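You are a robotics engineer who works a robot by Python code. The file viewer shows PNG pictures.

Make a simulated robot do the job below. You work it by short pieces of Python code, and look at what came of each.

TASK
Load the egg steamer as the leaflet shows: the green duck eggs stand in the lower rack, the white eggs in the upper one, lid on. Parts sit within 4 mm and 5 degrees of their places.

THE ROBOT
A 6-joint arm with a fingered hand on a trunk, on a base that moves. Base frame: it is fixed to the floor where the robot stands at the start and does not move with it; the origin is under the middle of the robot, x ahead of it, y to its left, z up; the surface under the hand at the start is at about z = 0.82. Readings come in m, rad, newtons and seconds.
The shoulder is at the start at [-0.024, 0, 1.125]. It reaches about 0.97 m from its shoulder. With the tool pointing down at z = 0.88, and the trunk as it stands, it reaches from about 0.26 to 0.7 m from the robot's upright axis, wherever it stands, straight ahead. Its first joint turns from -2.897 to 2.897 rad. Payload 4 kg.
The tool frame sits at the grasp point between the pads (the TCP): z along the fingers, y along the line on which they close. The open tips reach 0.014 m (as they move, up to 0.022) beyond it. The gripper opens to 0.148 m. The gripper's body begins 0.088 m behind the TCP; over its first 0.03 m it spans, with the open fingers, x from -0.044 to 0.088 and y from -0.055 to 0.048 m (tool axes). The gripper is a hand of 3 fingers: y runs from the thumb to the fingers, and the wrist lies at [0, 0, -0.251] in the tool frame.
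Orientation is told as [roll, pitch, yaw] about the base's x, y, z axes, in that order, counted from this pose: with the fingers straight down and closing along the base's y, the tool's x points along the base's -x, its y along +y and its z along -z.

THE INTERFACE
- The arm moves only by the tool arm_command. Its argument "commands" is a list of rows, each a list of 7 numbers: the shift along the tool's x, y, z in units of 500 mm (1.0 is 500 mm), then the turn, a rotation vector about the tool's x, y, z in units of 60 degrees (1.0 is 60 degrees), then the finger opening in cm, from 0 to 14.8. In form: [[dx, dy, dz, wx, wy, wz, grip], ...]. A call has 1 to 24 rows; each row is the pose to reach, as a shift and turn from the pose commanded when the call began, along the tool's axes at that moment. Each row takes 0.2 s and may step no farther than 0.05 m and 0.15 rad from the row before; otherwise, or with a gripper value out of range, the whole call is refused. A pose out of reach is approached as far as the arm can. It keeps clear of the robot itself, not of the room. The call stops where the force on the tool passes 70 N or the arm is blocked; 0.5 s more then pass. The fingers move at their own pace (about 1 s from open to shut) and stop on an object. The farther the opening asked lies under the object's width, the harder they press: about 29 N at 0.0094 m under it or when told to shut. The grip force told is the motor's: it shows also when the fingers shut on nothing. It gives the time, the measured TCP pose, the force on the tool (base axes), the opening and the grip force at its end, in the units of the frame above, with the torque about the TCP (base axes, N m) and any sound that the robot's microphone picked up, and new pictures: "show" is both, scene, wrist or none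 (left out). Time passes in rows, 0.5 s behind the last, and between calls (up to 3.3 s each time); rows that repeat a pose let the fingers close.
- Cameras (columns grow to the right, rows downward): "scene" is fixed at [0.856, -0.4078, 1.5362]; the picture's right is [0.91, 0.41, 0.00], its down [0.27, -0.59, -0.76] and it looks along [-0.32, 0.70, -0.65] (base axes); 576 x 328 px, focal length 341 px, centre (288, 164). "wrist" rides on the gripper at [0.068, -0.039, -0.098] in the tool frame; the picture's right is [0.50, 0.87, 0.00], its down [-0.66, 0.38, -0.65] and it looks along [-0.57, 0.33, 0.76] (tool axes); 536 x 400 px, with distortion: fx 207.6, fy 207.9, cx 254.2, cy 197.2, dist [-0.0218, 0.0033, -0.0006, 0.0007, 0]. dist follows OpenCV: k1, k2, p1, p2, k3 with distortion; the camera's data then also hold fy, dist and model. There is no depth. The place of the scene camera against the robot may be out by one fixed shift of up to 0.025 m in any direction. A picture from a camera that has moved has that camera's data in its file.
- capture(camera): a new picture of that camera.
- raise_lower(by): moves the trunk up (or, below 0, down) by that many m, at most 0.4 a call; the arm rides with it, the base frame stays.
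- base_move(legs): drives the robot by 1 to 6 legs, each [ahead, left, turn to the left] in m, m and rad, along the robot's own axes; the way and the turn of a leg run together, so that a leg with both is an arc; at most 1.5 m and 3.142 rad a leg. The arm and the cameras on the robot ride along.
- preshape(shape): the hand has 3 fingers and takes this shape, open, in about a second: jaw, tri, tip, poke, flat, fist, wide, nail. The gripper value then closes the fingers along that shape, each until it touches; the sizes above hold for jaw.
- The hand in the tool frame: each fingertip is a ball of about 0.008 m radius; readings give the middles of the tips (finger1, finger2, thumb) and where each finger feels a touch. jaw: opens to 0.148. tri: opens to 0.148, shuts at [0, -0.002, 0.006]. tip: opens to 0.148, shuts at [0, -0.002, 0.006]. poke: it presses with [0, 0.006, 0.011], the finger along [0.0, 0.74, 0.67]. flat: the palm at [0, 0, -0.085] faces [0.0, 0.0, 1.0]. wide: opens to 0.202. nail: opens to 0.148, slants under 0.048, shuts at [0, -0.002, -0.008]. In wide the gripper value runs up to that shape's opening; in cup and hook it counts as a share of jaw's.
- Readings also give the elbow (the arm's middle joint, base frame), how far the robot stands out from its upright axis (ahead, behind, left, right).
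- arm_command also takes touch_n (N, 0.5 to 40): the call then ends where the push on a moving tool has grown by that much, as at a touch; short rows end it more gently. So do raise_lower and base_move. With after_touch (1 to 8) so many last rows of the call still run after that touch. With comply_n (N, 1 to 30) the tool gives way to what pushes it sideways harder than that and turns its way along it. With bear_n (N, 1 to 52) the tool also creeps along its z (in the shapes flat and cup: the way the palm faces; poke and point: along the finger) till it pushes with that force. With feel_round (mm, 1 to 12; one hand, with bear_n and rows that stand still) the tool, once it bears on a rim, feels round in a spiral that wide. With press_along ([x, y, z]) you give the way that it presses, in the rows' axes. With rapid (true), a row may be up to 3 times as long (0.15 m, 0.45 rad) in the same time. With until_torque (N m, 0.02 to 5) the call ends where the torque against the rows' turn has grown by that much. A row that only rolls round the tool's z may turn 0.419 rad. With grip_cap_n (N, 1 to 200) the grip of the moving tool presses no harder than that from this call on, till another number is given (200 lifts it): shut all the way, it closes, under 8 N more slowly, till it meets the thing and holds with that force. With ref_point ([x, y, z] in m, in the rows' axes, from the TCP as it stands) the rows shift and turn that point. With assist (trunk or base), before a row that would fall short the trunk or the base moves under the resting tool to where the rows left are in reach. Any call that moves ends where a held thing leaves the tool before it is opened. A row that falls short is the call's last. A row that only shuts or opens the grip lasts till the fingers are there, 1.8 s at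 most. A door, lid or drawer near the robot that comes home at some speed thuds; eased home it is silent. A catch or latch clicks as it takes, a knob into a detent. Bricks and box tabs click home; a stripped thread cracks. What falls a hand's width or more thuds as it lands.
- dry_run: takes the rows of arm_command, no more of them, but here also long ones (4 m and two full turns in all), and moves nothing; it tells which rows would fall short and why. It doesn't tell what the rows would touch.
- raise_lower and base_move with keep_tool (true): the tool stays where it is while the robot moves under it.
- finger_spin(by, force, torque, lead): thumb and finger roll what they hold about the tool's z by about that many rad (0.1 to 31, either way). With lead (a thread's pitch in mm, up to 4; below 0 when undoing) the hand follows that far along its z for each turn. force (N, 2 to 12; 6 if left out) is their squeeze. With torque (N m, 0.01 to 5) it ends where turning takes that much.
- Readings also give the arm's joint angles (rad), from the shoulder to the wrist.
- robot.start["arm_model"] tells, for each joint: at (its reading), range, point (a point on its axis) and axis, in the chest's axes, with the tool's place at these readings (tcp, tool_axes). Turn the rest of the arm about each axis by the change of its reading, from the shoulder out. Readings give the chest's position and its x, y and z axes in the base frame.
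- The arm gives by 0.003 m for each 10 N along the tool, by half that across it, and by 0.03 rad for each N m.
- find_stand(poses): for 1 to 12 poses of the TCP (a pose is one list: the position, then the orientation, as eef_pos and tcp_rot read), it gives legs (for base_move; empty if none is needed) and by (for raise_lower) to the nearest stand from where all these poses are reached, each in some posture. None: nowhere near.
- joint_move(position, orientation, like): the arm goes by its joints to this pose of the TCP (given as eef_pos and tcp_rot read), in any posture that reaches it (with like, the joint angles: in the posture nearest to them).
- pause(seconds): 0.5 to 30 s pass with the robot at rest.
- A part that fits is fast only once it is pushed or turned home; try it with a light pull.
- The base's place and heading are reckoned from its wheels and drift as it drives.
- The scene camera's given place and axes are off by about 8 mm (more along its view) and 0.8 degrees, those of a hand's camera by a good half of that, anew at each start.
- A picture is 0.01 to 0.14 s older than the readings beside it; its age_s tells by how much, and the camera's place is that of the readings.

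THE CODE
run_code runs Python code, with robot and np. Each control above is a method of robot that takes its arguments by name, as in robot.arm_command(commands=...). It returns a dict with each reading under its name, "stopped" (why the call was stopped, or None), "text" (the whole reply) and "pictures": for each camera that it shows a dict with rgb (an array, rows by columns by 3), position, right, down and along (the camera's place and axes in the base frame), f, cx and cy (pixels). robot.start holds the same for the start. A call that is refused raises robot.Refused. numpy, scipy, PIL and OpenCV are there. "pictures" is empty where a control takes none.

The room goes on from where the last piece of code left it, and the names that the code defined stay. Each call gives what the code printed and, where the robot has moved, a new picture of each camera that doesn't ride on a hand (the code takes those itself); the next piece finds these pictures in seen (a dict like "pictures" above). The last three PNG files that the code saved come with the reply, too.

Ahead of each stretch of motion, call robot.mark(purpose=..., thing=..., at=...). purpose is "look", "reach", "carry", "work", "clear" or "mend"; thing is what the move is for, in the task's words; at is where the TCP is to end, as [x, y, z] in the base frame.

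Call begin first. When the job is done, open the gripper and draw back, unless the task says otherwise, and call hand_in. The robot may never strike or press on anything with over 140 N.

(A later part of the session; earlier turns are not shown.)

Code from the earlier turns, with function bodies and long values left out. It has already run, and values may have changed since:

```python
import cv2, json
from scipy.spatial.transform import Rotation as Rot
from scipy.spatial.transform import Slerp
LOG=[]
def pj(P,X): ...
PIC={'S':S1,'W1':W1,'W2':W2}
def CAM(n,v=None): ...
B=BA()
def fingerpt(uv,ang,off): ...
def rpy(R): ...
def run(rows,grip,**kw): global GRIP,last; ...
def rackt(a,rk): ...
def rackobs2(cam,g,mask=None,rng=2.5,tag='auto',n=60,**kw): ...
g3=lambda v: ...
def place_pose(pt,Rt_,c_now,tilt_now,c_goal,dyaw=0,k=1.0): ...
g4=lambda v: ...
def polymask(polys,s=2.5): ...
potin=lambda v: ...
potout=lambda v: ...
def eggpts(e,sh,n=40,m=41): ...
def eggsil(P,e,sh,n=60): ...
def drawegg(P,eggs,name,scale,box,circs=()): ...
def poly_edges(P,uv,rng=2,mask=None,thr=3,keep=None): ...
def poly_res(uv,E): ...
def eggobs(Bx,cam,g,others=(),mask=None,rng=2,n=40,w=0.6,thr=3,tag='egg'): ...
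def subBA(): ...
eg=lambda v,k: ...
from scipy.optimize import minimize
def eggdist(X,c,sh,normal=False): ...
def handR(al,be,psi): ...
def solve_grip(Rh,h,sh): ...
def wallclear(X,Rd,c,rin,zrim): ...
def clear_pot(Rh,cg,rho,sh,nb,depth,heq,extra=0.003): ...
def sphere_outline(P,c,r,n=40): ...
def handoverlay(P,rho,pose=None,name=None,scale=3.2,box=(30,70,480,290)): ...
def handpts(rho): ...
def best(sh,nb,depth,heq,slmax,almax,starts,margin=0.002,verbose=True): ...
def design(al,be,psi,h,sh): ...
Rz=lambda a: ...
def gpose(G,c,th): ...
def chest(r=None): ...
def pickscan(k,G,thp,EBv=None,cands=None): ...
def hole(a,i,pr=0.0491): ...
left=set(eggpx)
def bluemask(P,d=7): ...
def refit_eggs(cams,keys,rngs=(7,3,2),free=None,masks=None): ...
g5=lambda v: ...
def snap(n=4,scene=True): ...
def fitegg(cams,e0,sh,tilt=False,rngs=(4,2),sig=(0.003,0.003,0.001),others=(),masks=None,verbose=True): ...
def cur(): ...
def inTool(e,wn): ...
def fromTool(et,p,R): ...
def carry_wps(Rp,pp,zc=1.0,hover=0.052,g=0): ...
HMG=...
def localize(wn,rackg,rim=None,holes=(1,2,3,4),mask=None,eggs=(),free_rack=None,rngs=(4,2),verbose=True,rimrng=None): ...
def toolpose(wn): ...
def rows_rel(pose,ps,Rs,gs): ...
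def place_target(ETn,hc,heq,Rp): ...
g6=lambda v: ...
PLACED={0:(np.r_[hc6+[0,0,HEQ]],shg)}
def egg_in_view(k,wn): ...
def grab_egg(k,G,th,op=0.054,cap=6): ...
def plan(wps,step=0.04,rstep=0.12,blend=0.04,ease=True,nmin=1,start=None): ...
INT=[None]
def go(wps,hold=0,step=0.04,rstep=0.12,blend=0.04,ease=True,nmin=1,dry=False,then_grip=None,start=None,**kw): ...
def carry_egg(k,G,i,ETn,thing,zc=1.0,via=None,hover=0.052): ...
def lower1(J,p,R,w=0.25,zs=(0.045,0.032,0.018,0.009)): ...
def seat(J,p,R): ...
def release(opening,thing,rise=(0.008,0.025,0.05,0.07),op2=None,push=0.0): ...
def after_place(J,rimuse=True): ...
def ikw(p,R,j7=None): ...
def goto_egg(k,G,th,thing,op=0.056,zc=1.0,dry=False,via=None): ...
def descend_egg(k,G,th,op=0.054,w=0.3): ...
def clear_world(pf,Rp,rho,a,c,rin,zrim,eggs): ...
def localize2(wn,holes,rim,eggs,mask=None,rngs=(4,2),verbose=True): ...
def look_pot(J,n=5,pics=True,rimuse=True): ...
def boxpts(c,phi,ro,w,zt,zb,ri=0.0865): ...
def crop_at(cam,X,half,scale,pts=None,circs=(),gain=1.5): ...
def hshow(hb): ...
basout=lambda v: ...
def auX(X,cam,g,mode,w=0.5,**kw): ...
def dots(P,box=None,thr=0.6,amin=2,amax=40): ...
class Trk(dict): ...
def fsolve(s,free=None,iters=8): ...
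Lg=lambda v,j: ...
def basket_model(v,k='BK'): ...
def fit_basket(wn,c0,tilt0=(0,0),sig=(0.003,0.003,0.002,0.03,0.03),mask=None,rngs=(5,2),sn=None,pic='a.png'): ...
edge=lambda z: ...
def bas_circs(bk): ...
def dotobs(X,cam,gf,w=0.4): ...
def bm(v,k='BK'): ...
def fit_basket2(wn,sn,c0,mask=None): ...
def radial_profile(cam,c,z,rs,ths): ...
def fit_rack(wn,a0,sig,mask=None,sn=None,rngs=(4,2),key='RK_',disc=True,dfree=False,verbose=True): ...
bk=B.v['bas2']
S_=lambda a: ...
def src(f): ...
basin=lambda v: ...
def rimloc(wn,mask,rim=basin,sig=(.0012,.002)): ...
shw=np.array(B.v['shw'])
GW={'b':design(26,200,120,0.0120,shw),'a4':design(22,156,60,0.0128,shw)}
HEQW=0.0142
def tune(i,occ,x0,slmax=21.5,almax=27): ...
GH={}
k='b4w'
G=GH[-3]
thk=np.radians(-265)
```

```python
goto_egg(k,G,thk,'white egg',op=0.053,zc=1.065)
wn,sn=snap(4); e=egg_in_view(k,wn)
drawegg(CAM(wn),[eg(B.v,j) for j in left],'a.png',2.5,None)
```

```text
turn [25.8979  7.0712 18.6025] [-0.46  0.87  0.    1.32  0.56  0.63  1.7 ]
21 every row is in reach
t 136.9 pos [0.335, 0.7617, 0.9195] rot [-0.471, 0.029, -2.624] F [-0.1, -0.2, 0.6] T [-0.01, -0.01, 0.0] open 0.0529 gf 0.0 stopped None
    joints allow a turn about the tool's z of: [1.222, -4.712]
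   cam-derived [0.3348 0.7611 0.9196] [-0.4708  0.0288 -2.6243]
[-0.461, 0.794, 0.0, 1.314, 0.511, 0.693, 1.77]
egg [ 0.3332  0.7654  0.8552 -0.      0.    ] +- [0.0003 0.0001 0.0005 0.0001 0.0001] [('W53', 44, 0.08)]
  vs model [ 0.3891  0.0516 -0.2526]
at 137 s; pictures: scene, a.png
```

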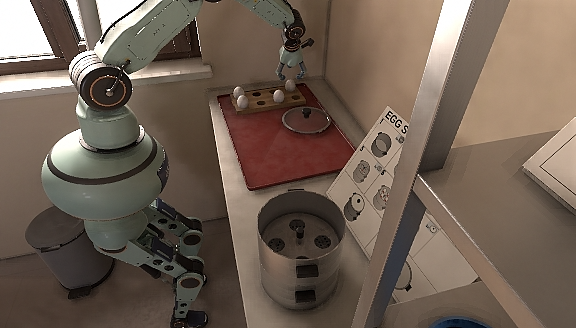

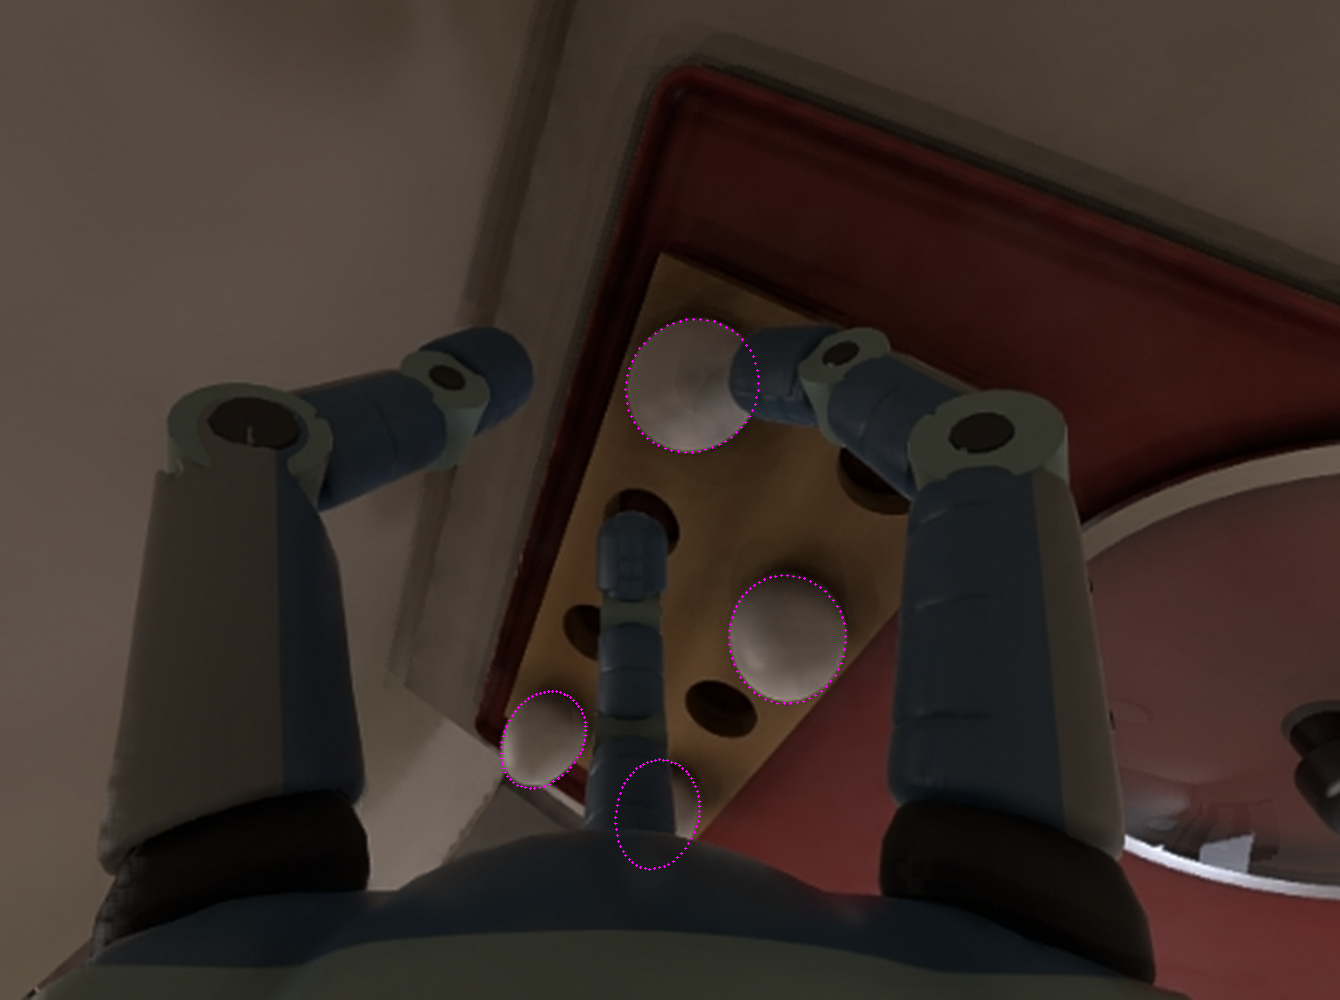

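```python
pg,Rg=gpose(G,eg(B.v,k)[0],thk); P_,Rd_,_=handpts(G['rho']+0.008); print('lowest',((P_@Rg.T+pg)[:,2]-Rd_).min())
ETn=grab_egg(k,G,thk,op=0.053,cap=7.8)
```

```text
lowest 0.8509054292333289
egg [ 0.3333  0.7654  0.8553 -0.      0.    ] +- [0.0003 0.0001 0.0005 0.0001 0.0001] [('W54', 44, 0.08)]
  vs model [ 0.4074  0.0618 -0.2108]
  move [  1.1261  -0.422  -46.2063] vs intended [-0.7186  0.4838 -1.0046]
t 138.2 pos [0.3367, 0.7601, 0.8729] rot [-0.471, 0.029, -2.624] F [-0.8, -0.3, 0.4] T [-0.02, 0.0, -0.01] open 0.0529 gf 0.1 stopped None
    joints allow a turn about the tool's z of: [1.222, -4.712]
   cam-derived [0.3359 0.76   0.8728] [-0.4708  0.0289 -2.6233]
egg [ 0.3324  0.766   0.8546 -0.     -0.    ] +- [0.0002 0.0001 0.0003 0.0001 0.0001] [('W55', 60, 0.15)]
  to go [-0.172   0.6921  0.0976] rot err [0.0149 0.0048 0.0579]
t 139.9 pos [0.3348, 0.7614, 0.8739] rot [-0.471, 0.029, -2.624] F [-0.2, -0.9, 0.5] T [0.04, 0.02, -0.03] open 0.0356 gf 5.5 stopped None
    mean force: [0.15, -0.06, 0.42]
    touch: [[0.0169, 0.0103, 0.0078], [-0.018, 0.0113, 0.0079], [-0.0004, -0.0208, 0.0063]]
    joints allow a turn about the tool's z of: [1.222, -4.712]
   cam-derived [0.3349 0.7607 0.8736] [-0.4703  0.0291 -2.6234]
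egg [ 0.3324  0.7656  0.8551  0.     -0.    ] +- [0.0002 0.0001 0.0003 0.0001 0.0001] [('W56', 44, 0.11)]
egg [ 0.3324  0.7656  0.8552 -0.0045 -0.0013] +- [0.0002 0.0001 0.0005 0.0256 0.0327] [('W56', 44, 0.1)]
  in tool (array([-0.    ,  0.0028,  0.0191]), array([ 0.0292, -0.4524, -0.8913])) design [-0.0001  0.0029  0.0189] tilt [-0.2561 -0.0735]
at 140 s; pictures: scene, a.png, b.png
```

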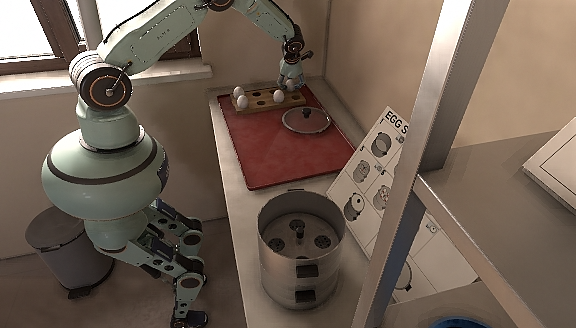

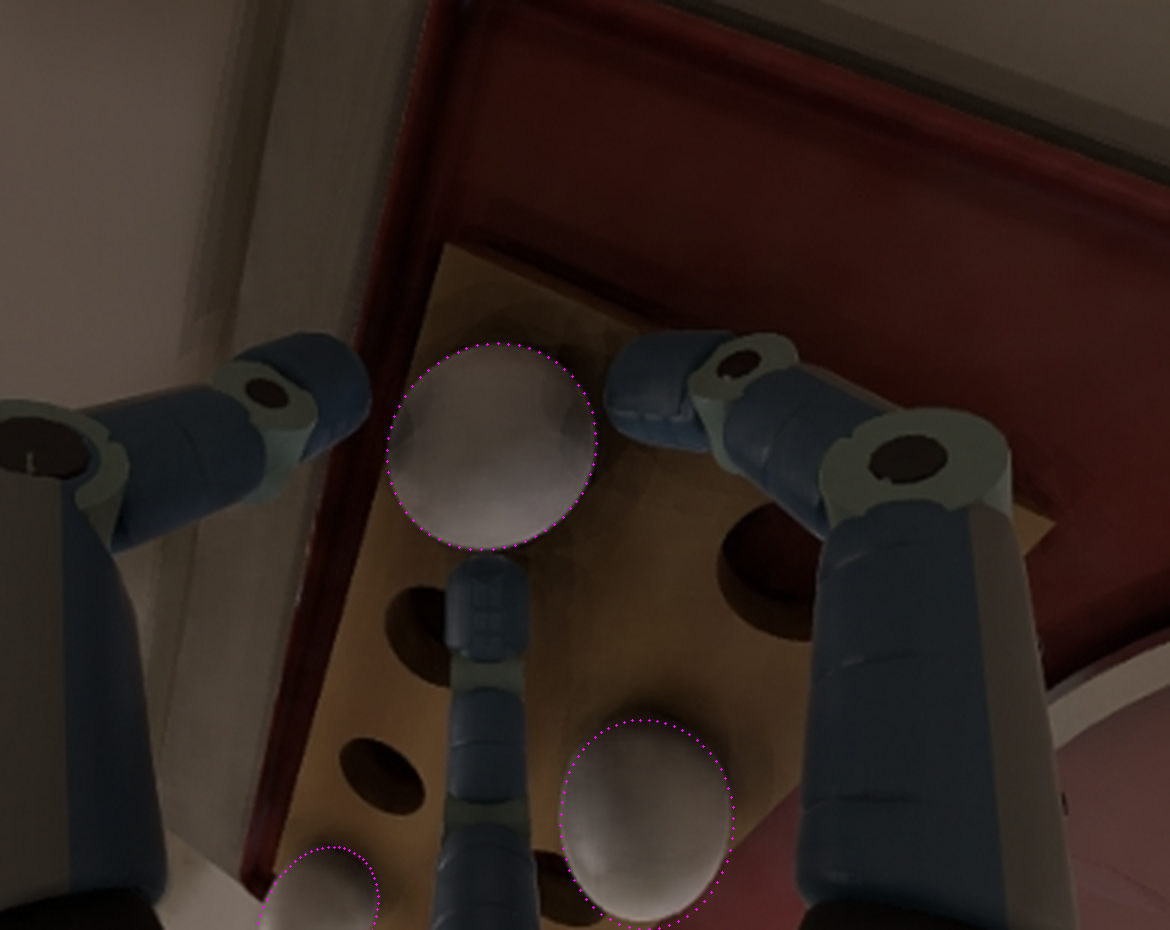

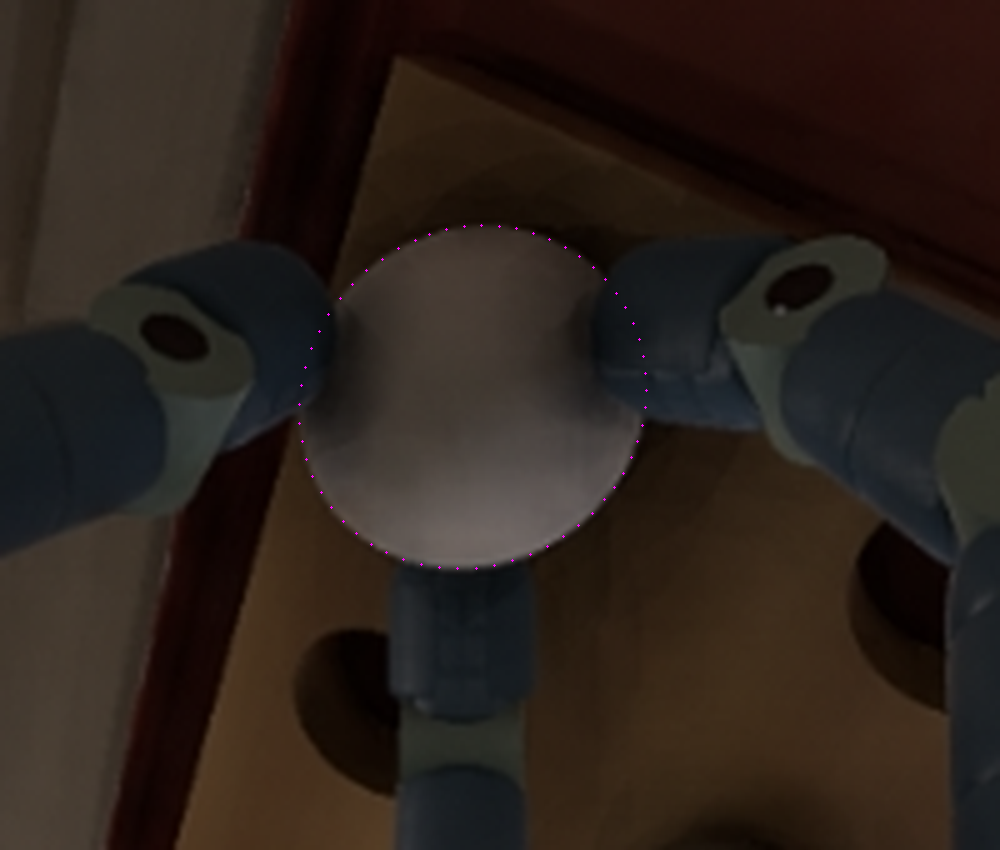

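```python
for L in LOG:
    if 0.03<L['opening']<0.043 and L['gripper_force']>2: print(round(L['t'],1),L['opening'],L['gripper_force'],end=' | ')
def carry_wps(Rp,pp,zc=1.078,hover=0.052,g=0):
    p,R=cur(); sl=Slerp([0,1],Rot.from_matrix([R,Rp]))
    d=np.array([pp[0]-p[0],pp[1]-p[1],0]); L=np.linalg.norm(d); d/=L
    return [(np.array([p[0],p[1],max(p[2]+0.02,0.945)]),R,g),(np.array([p[0],p[1],0.99])+d*0.08,sl(0.08).as_matrix(),g),
            (np.array([pp[0],pp[1],zc])-d*0.22,sl(0.75).as_matrix(),g),(np.array([pp[0],pp[1],zc-0.003])-d*0.008,Rp,g),(pp+[0,0,hover],Rp,g)]
hc,thh=hole(B.v['U'],-3); Rp=Rz(thh)@G['Rl']; pf=place_target(ETn,hc,0.0138,Rp)
wps=carry_wps(Rp,pf); ps,Rs,gs=plan(wps,0.0485,0.145,0.04); print(len(ps)); print(np.c_[ps,np.hypot(ps[:,0]-bk[0],ps[:,1]-bk[1])])
go(wps,step=0.0485,rstep=0.145,blend=0.04,dry=True)
```

```text
29.4 0.0382 5.6 | 30.5 0.0389 6.1 | 35.4 0.0389 6.0 | 36.6 0.0389 6.1 | 38.1 0.0387 5.7 | 47.8 0.0388 5.8 | 52.6 0.0393 5.8 | 53.9 0.0393 5.7 | 55.2 0.0398 5.7 | 64.9 0.0388 5.1 | 69.6 0.037 5.2 | 71.0 0.0367 5.7 | 72.6 0.0368 6.3 | 82.0 0.0382 7.5 | 87.1 0.0389 7.8 | 88.6 0.0391 7.2 | 90.3 0.0393 7.5 | 139.9 0.0356 5.5 | 23
[[0.3349 0.7607 0.8948 0.8425]
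 [0.3369 0.7571 0.932  0.8383]
 [0.3522 0.729  0.9653 0.8064]
 [0.3724 0.6919 0.9857 0.7641]
 [0.3943 0.6518 0.9971 0.7186]
 [0.4166 0.611  1.0047 0.6722]
 [0.4388 0.5702 1.0122 0.6258]
 [0.4611 0.5294 1.0197 0.5794]
 [0.4834 0.4886 1.0273 0.533 ]
 [0.5056 0.4477 1.0348 0.4867]
 [0.5279 0.4069 1.0423 0.4404]
 [0.5502 0.3661 1.0499 0.3941]
 [0.5724 0.3253 1.0574 0.348 ]
 [0.5947 0.2845 1.0649 0.3019]
 [0.617  0.2437 1.0724 0.2559]
 [0.6394 0.2025 1.077  0.2098]
 [0.662  0.1612 1.0772 0.164 ]
 [0.6845 0.1199 1.0765 0.1191]
 [0.7071 0.0785 1.0758 0.0769]
 [0.7292 0.038  1.0696 0.046 ]
 [0.737  0.0236 1.0427 0.0423]
 [0.7383 0.0214 1.024  0.0423]
 [0.7387 0.0205 1.017  0.0423]]
23 every row is in reach
at 140 s; pictures: scene
```

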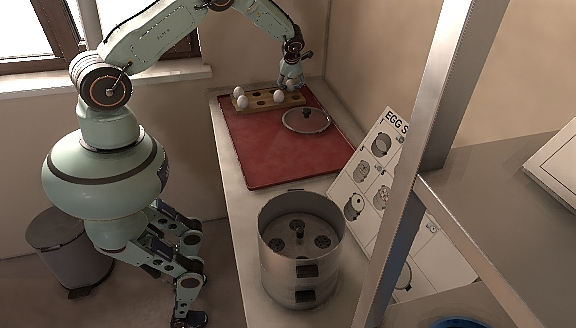

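```python
J=carry_egg(k,G,-3,ETn,'white egg',zc=1.078,hover=0.052)
wn,sn,p,R=look_pot(J)
print('vs intended',(p-INT[0])*1000)
```

```text
q place [0.96 0.71 0.   1.42 0.73 0.89 1.42]
23 every row is in reach
t 144.8 pos [0.7393, 0.0213, 1.0182] rot [-0.474, 0.026, 2.514] F [-0.1, 0.6, -0.2] T [-0.02, -0.03, 0.0] open 0.0365 gf 7.6 stopped None
    touch: [[0.0179, 0.0094, 0.0077], [-0.0172, 0.0107, 0.0059], [-0.0003, -0.0209, 0.0057]]
    joints allow a turn about the tool's z of: [1.396, -4.363]
   cam-derived [0.7396 0.0212 1.0186] [-0.4728  0.0264  2.514 ]
d [-0.0005  0.0007 -0.0008 -0.0011 -0.0003  0.0002] [(6, 0.07), (8, 0.23), (30, 0.25), (59, 0.25)]
  egg-hole [ 1.2897  0.728  54.9695] slip [ 0.5195 -0.0636 -0.2906] axis [ 0.002  -0.0033  1.    ]
vs intended [0.8059 0.7484 3.2568]
at 145 s; pictures: scene, a.png, b.png
```

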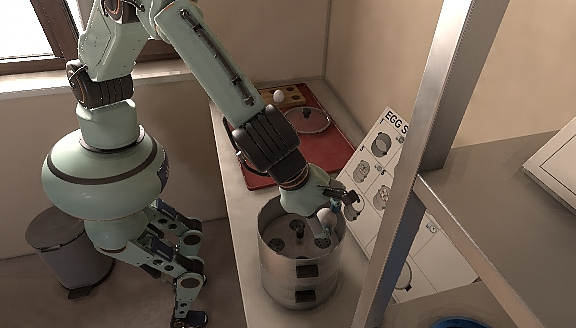

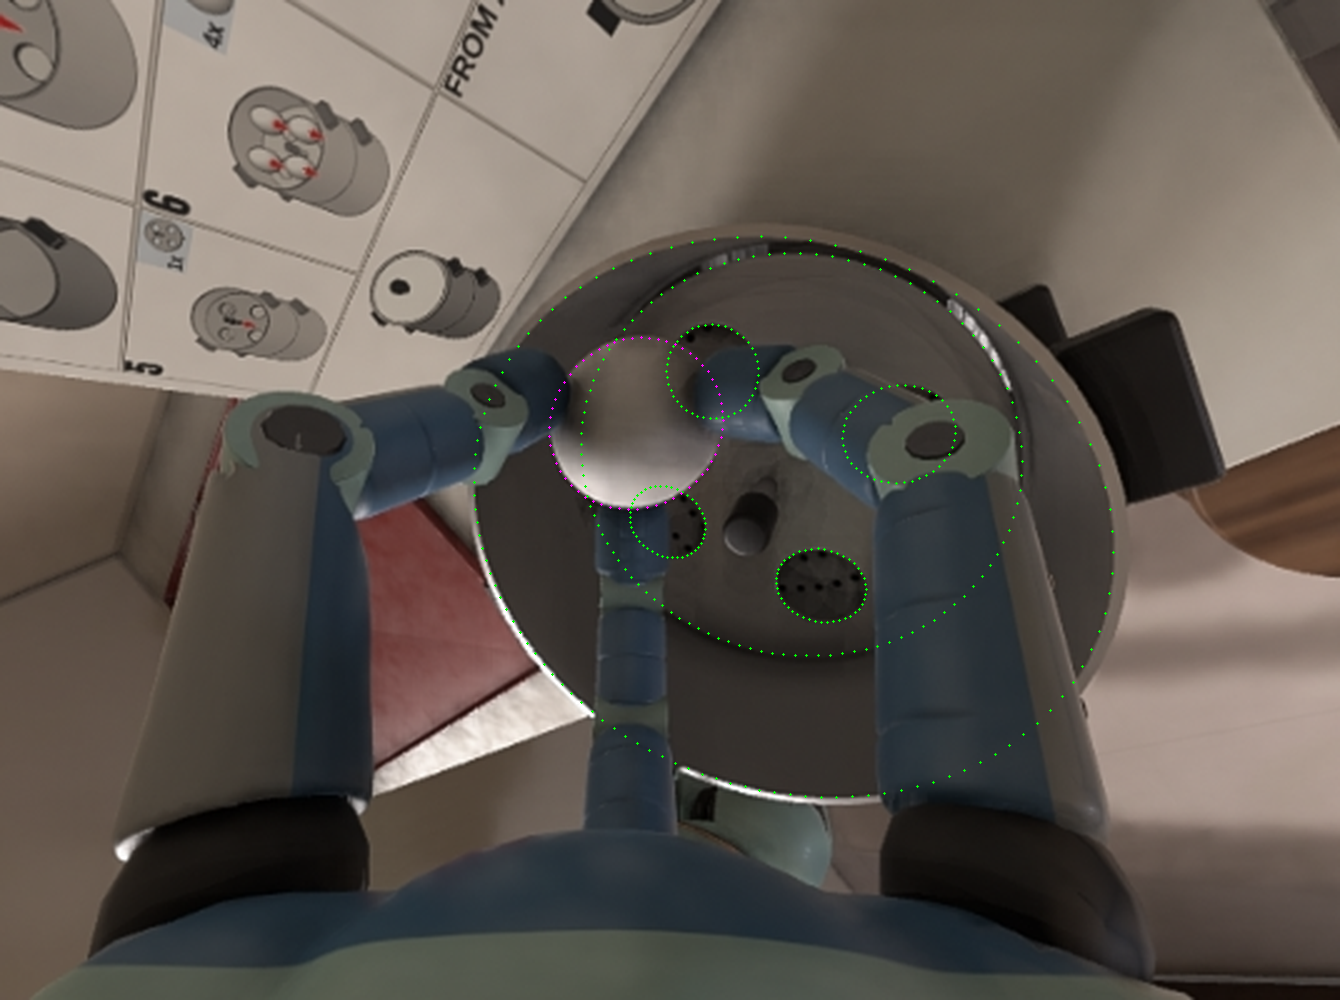

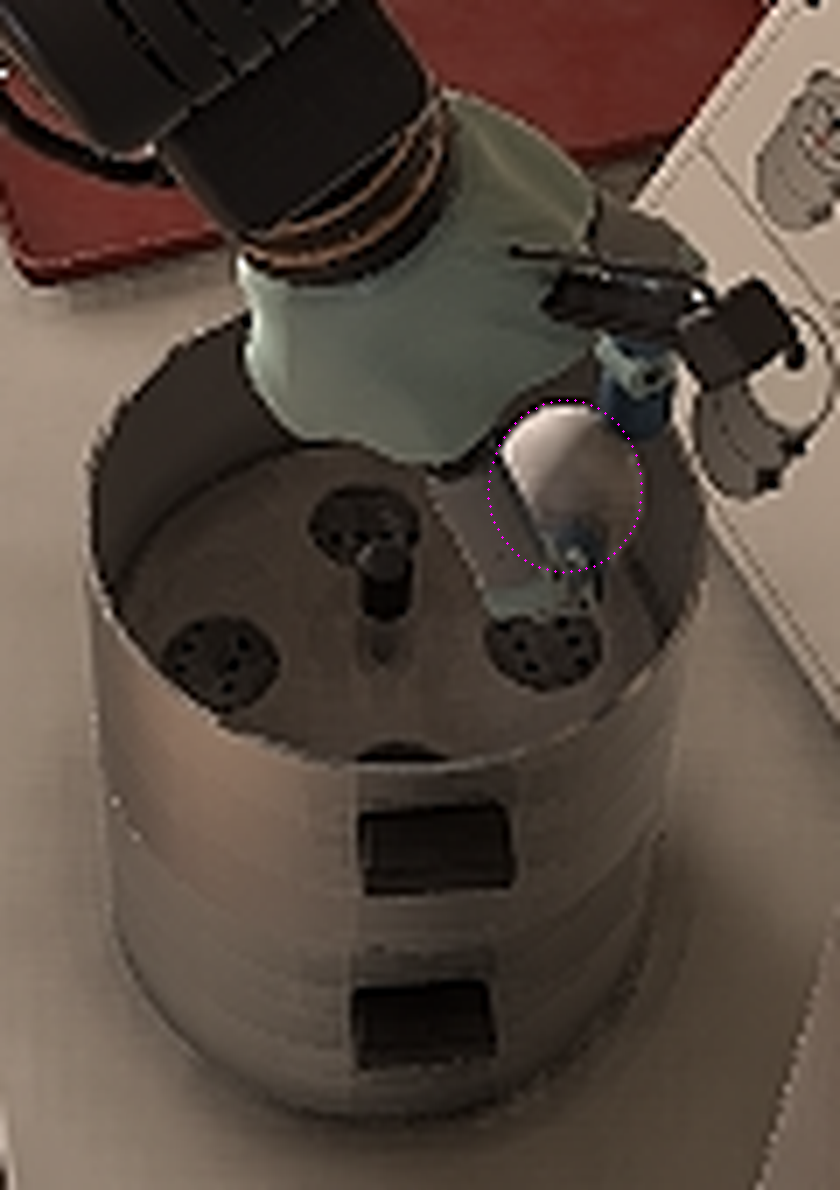

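```python
lower1(J,p,R,zs=(0.045,0.032,0.018,0.011,0.009))
wn,sn,p,R=look_pot(J)
print(clear_world(p,R,G['rho'],B.v['U'],B.v['bas2'],0.086,1.0018,PLACED))
```

```text
t 146.2 pos [0.7419, 0.0218, 0.9719] rot [-0.466, 0.034, 2.514] F [0.4, 0.2, -0.5] T [-0.01, 0.03, -0.02] open 0.0365 gf 7.7 stopped None
    touch: [[0.0175, 0.0102, 0.0076], [-0.0166, 0.0109, 0.0072], [0.0001, -0.0199, 0.0066]]
    joints allow a turn about the tool's z of: [1.571, -4.363]
   cam-derived [0.7412 0.0214 0.9714] [-0.4663  0.0327  2.5152]
d [-0.0001 -0.      0.0001 -0.0006 -0.0004 -0.0003] [(5, 0.33), (7, 0.51), (30, 0.49), (48, 0.57)]
  egg-hole [2.1138 0.3683 5.5613] slip [ 0.4007 -0.105  -0.3518] axis [0.0006 0.0032 1.    ]
{'wall': 4.7, 'post': 3.5}
at 146 s; pictures: scene, a.png, b.png
```

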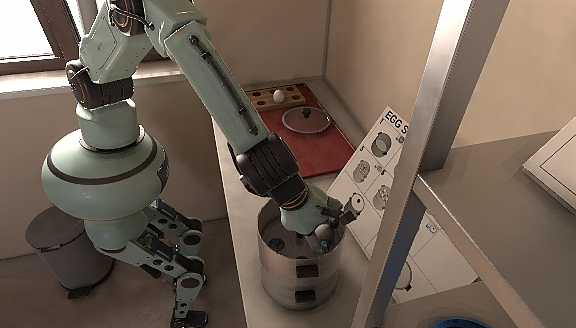

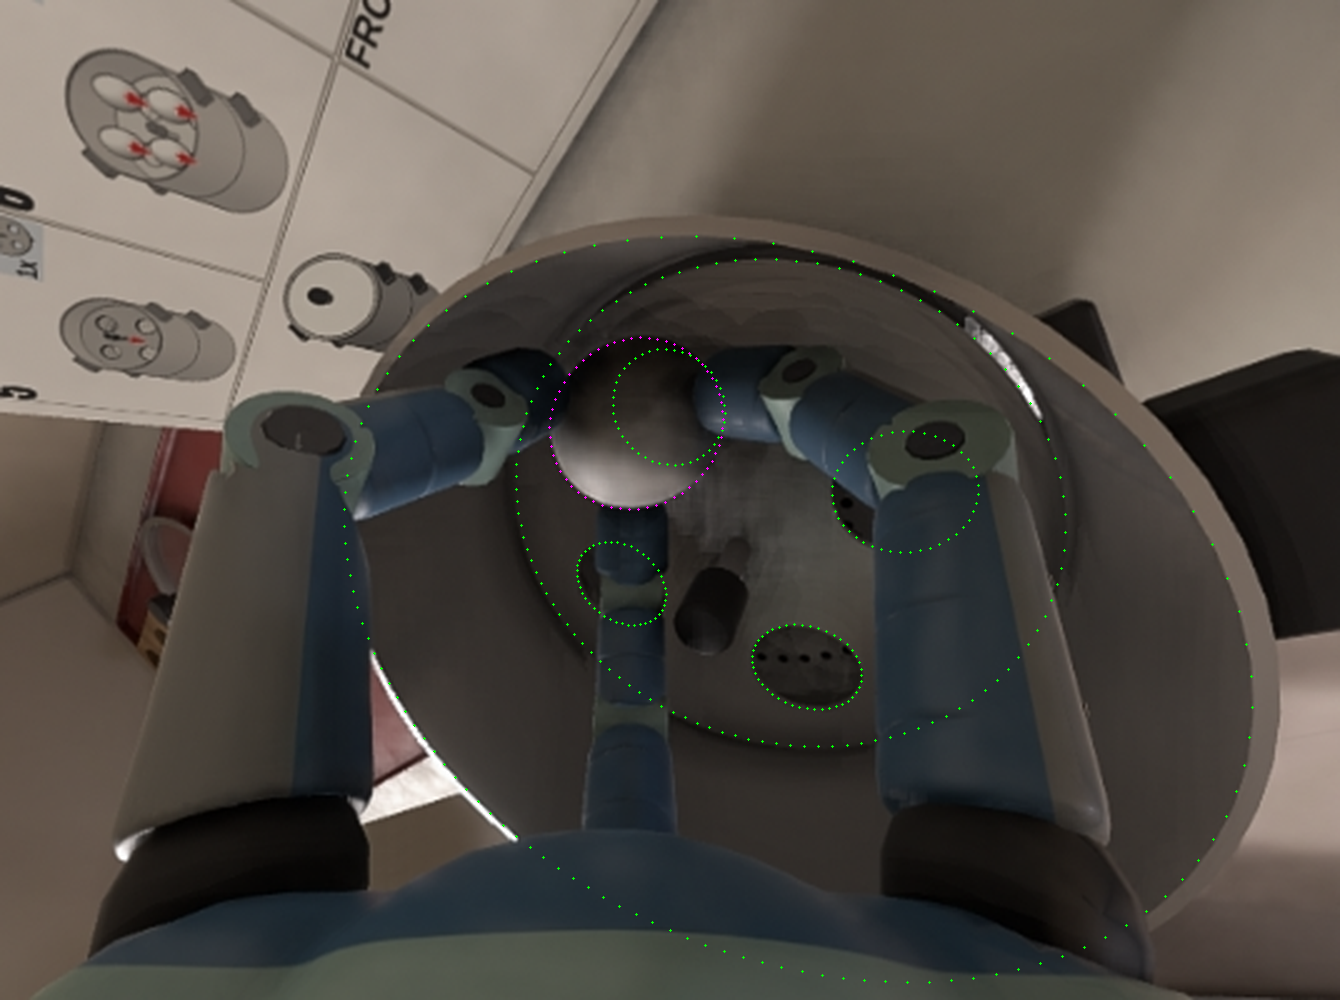

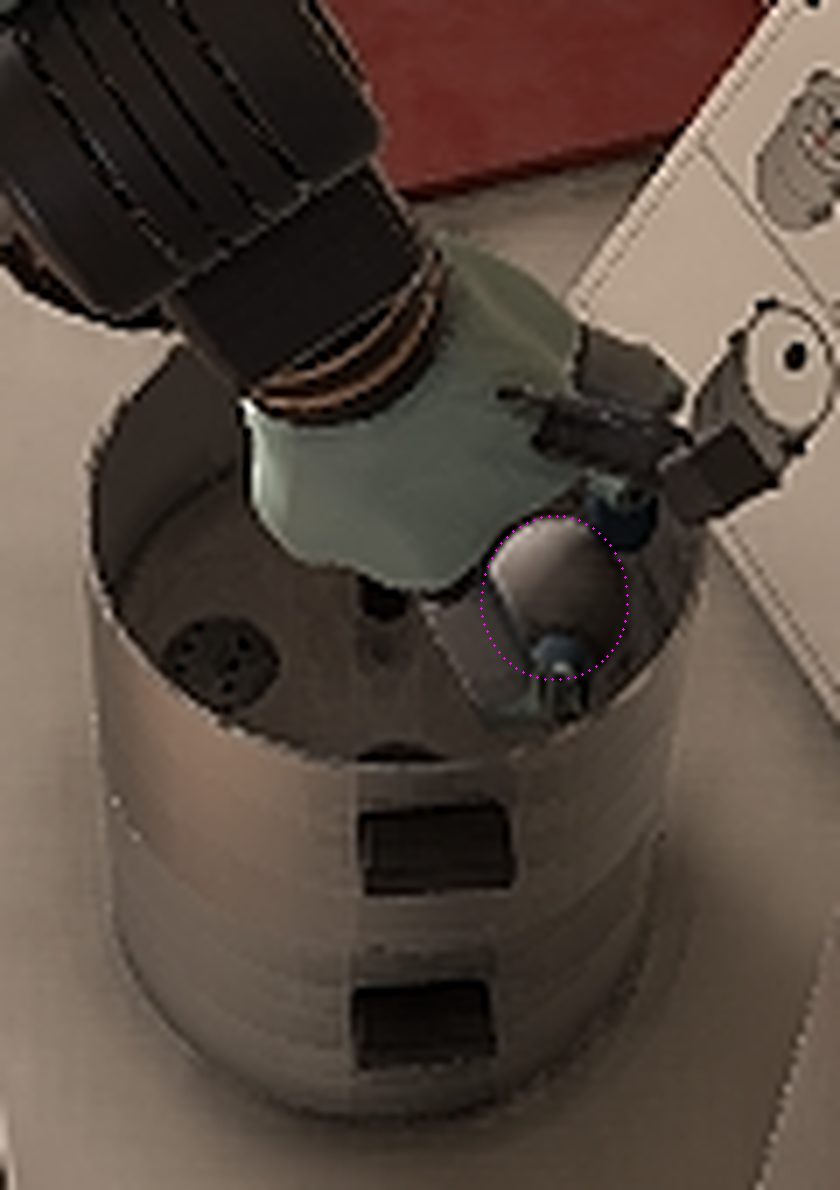

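```python
J['pf']=J['pf']+[-0.0003,0,0.0003]
seat(J,p,R)
wn,sn,p,R=look_pot(J)
print(clear_world(p,R,G['rho']+0.003,B.v['U'],B.v['bas2'],0.086,1.0018,PLACED))
```

```text
t 147.8 pos [0.7385, 0.0205, 0.9674] rot [-0.475, 0.031, 2.513] F [-0.7, -0.9, 1.0] T [0.0, 0.02, 0.0] open 0.0373 gf 5.2 stopped stopped in row 5: the force on the tool changed by as much as was asked; the commanded pose now lies on the row's line, as far along as the tool got
    touch: [[0.0187, 0.0095, 0.0075], [-0.0163, 0.0103, 0.0079], [-0.0005, -0.0203, 0.0064]]
    joints allow a turn about the tool's z of: [1.571, -4.363]
    stopped in row 5: the force on the tool changed by as much as was asked; the commanded pose now lies on the row's line, as far along as the tool got
   cam-derived [0.7386 0.0201 0.9671] [-0.4751  0.0311  2.5133]
d [-0.0002  0.0007 -0.     -0.0009  0.      0.0001] [(5, 0.45), (9, 0.36), (30, 0.43), (38, 1.1)]
  egg-hole [ 0.0197 -0.408   2.3402] slip [0.7355 0.2615 0.0485] axis [-0.0039 -0.0033  1.    ]
{'wall': 5.0, 'post': 4.8}
at 148 s; pictures: scene, a.png, b.png
```

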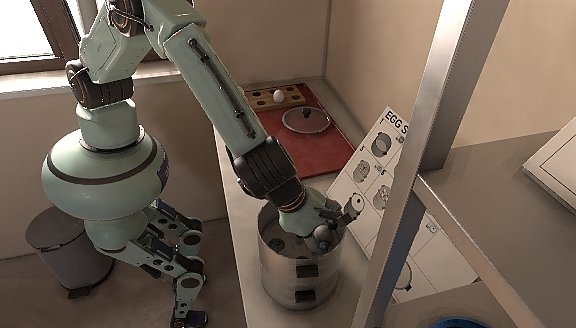

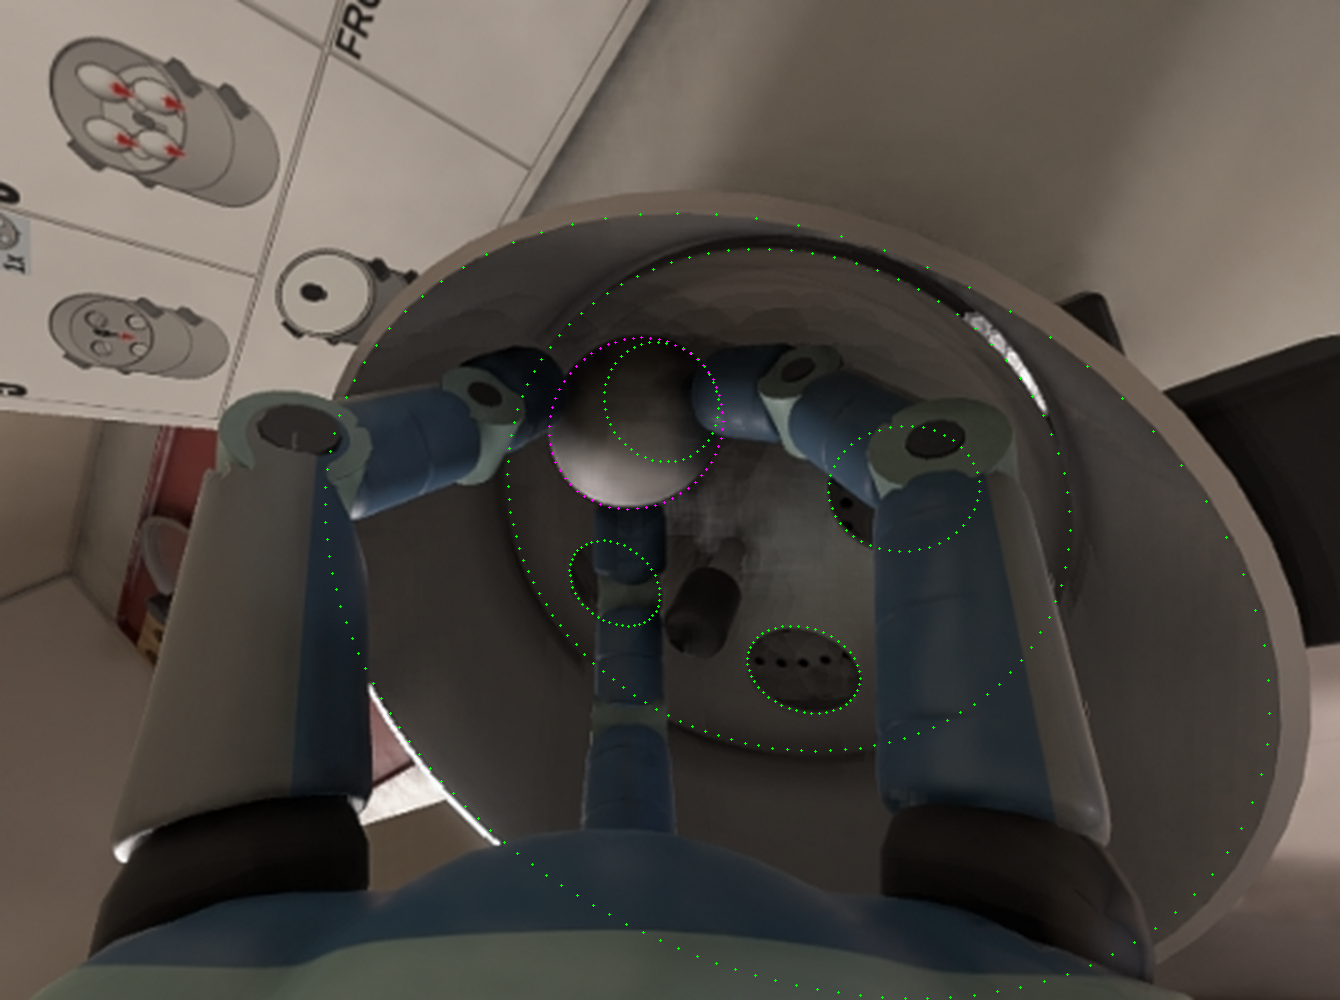

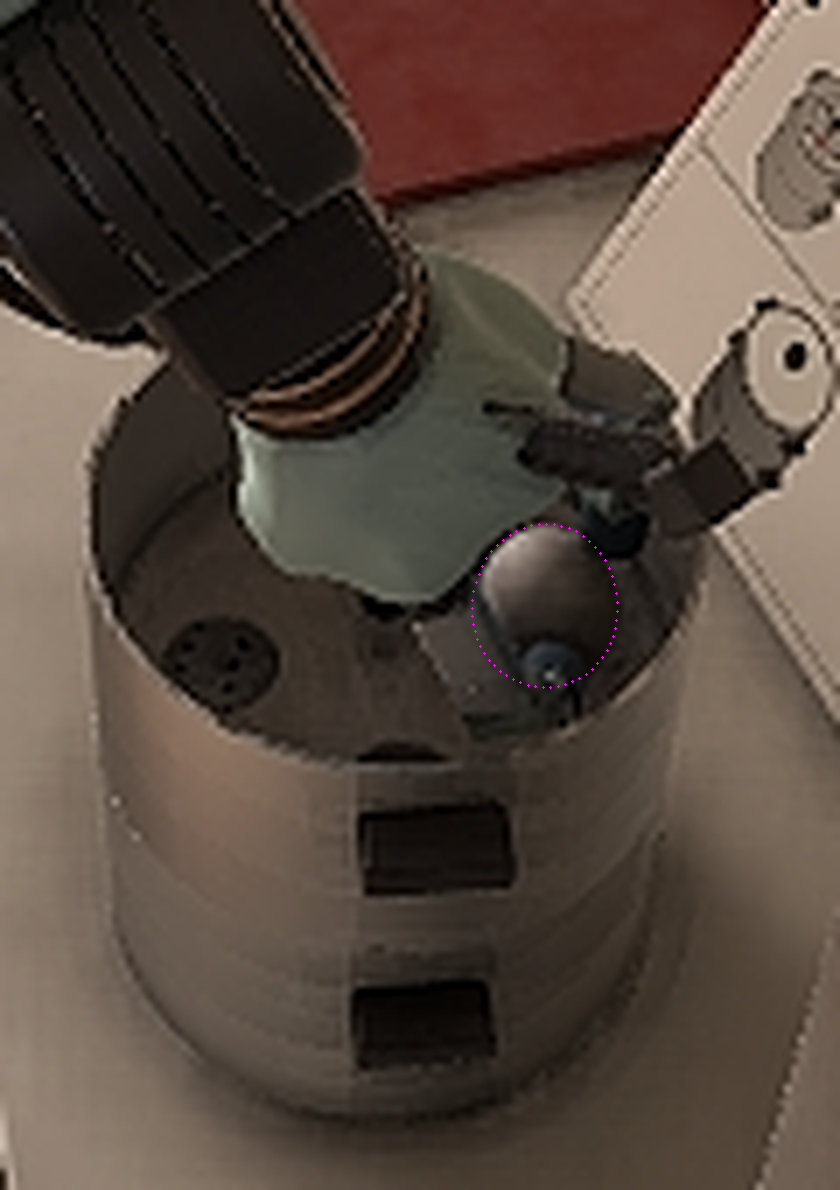

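```python
m_=HMG|bluemask(PIC[wn],9)
po=pj(CAM(wn),eggsil(CAM(wn),J['e'],shw)).astype(np.int32); mm=np.zeros_like(m_); cv2.fillPoly(mm,[po],1); m_=m_|cv2.dilate(mm,np.ones((9,9),np.uint8))
rimloc(wn,m_)
a_=fit_rack(wn,B.v['U'],[.002,.002,.0005,.02,.005,.005],mask=m_)
print((a_-B.v['U'])*1000)
p,R=toolpose(wn); e,_=fitegg([wn],p+R@J['ET'][0],shw,sig=(0.001,0.001,0.001),verbose=False); print((e[:3]-hole(a_,-3)[0])*1000,J['heq'])
print({k_:B.v[k_] for k_ in B.v if not k_.startswith('d')})
r=robot.capture(camera='wrist'); print(r['text'][:300])
drawegg(CAM(wn),[(e,shw)],'a.png',2.5,None,circs=rackt(a_,B.v['rk'])+[basin(B.v)])
```

```text
d [ 0.      0.      0.0011 -0.0007 -0.0018 -0.0004] [(77, 0.37)]
rack [ 0.7002  0.0015  0.9328 -1.06    0.0004 -0.0015] +- [0.0002 0.0002 0.0003 0.006  0.0044 0.0045] [('W59', 34, 0.48), ('W59', 5, 0.38), ('W59', 9, 0.59), ('W59', 30, 0.64)]
[ 0.2668  0.3863 -0.182  -1.6189  0.3762 -1.5259]
[-0.0627 -0.2381 15.1011] 0.01376445201769417
{'cW': array([ 0.0012,  0.0035,  0.0022, -0.004 ,  0.0017, -0.0028]), 'cS': array([ 0.0004,  0.0111,  0.0052, -0.0024,  0.0025, -0.0081]), 'A': array([ 0.4668,  0.3208,  0.8471, -0.473 ]), 'B': array([0.3346, 0.4626, 0.8477, 0.2252]), 'rk': array([0.0831, 0.0177, 0.049 ]), 'bas': array([0.6074, 0.4513, 0.9178, 0.0877]), 'pot': array([0.7007, 0.0017, 0.9145, 0.0873]), 'lid': array([0.4763, 0.5945, 0.8338, 0.0906]), 'lBL': array([0.6699, 0.2723, 0.8221]), 'lTL': array([0.7758, 0.3772, 1.083 ]), 'A2': array([ 0.4681,  0.3182,  0.8473, -0.4764, -0.0012, -0.0023]), 'A3': array([ 0.6977,  0.0009,  0.9565, -1.0412, -0.0092,  0.0232]), 'A4': array([ 0.7023,  0.0028,  0.8486, -1.043 , -0.0082,  0.0005]), 'wall': array([0.0013]), 'shg': array([0.0231, 0.0329, 0.0274]), 'shw': array([0.0215, 0.0299, 0.0237]), 'zg': array([0.8593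]), 'zw': array([0.8555]), 'f1w': array([0.2236, 0.5658]), 'f2g': array([0.2763, 0.6147]), 'f3w': array([0.3289, 0.6634]), 'f4g': array([0.3818, 0.7126]), 'b1w': array([0.1746, 0.6185]), 'b2g': array([0.2273, 0.6673]), 'b3g': array([0.2801, 0.7163]), 'b4w': array([0.3329, 0.7654]), 'A5': array([ 0.702 ,  0.003 ,  0.848 , -1.0417,  0.0002,  0.0023]), 'A6': array([ 0.703 ,  0.0023,  0.848 , -1.0511,  0.0002,  0.0029]), 'bwall': array([0.0017]), 'flo': array([0.8246]), 'frad': array([0.016]), 'R1': array([ 0.7021,  0.0024,  0.848 , -1.0435]), 'R2': array([ 0.7027,  0.0034,  0.8481, -1.0479]), 'BK': array([0.7007, 0.0019, 1.0018, 0.002 , 0.0003]), 'bas2': array([0.7007, 0.0019, 1.0018, 0.002 , 0.0003]), 'bas2c': array([0.7007, 0.0019, 1.0018, 0.0875]), 'U': array([ 0.6999,  0.0011,  0.9329, -1.0584,  0.    ,  0.    ])}
taken
at 148 s; pictures: a.png
```

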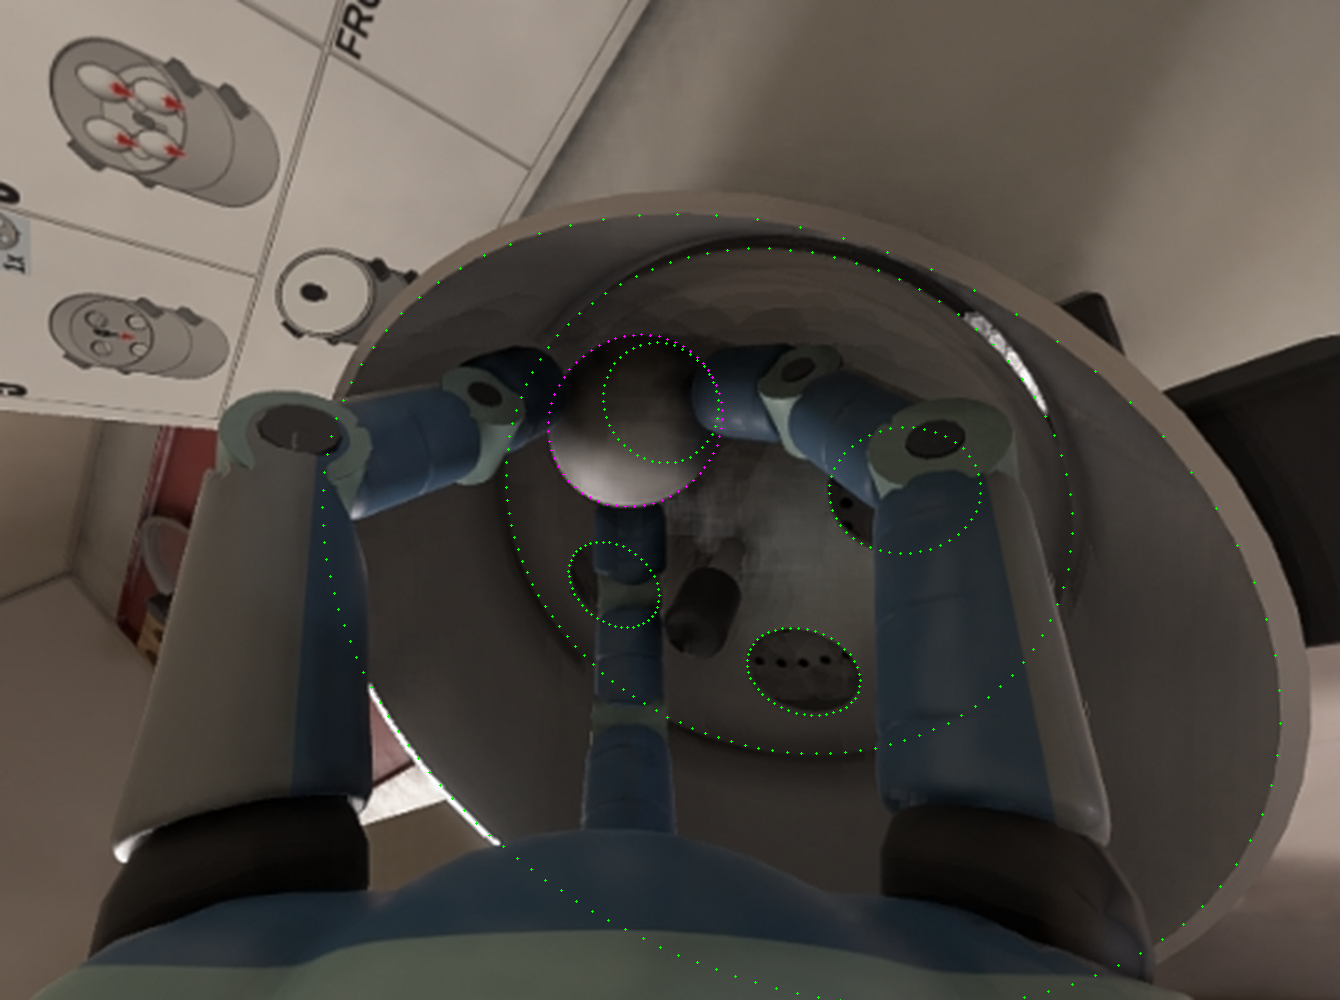

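```python
release(0.044,'white egg',rise=(0.008,0.025,0.055,0.085),op2=0.05,push=0.0004)
J['heq']=0.0148
wn,sn=after_place(J)
```

```text
t 150.0 pos [0.7385, 0.0206, 1.0508] rot [-0.473, 0.033, 2.513] F [0.3, -0.4, 0.4] T [0.02, 0.03, 0.06] open 0.0508 gf 0.1 stopped None
    joints allow a turn about the tool's z of: [1.396, -4.538]
   cam-derived [0.7386 0.0198 1.0507] [-0.4739  0.0331  2.5134]
d [-0.0005  0.0012  0.0008 -0.0014 -0.0008  0.0003] [(9, 0.13), (30, 0.19), (53, 0.72)] [ 0.7003  0.0014  0.9329 -1.0575  0.     -0.    ]
  rack off centre [-0.4272 -0.4689]
  egg -3 off [-0.1 -0.2 -0.1] tilt [-2.4 -2.5] +- [2.7 2.5]
at 150 s; pictures: scene, a.png, b.png
```

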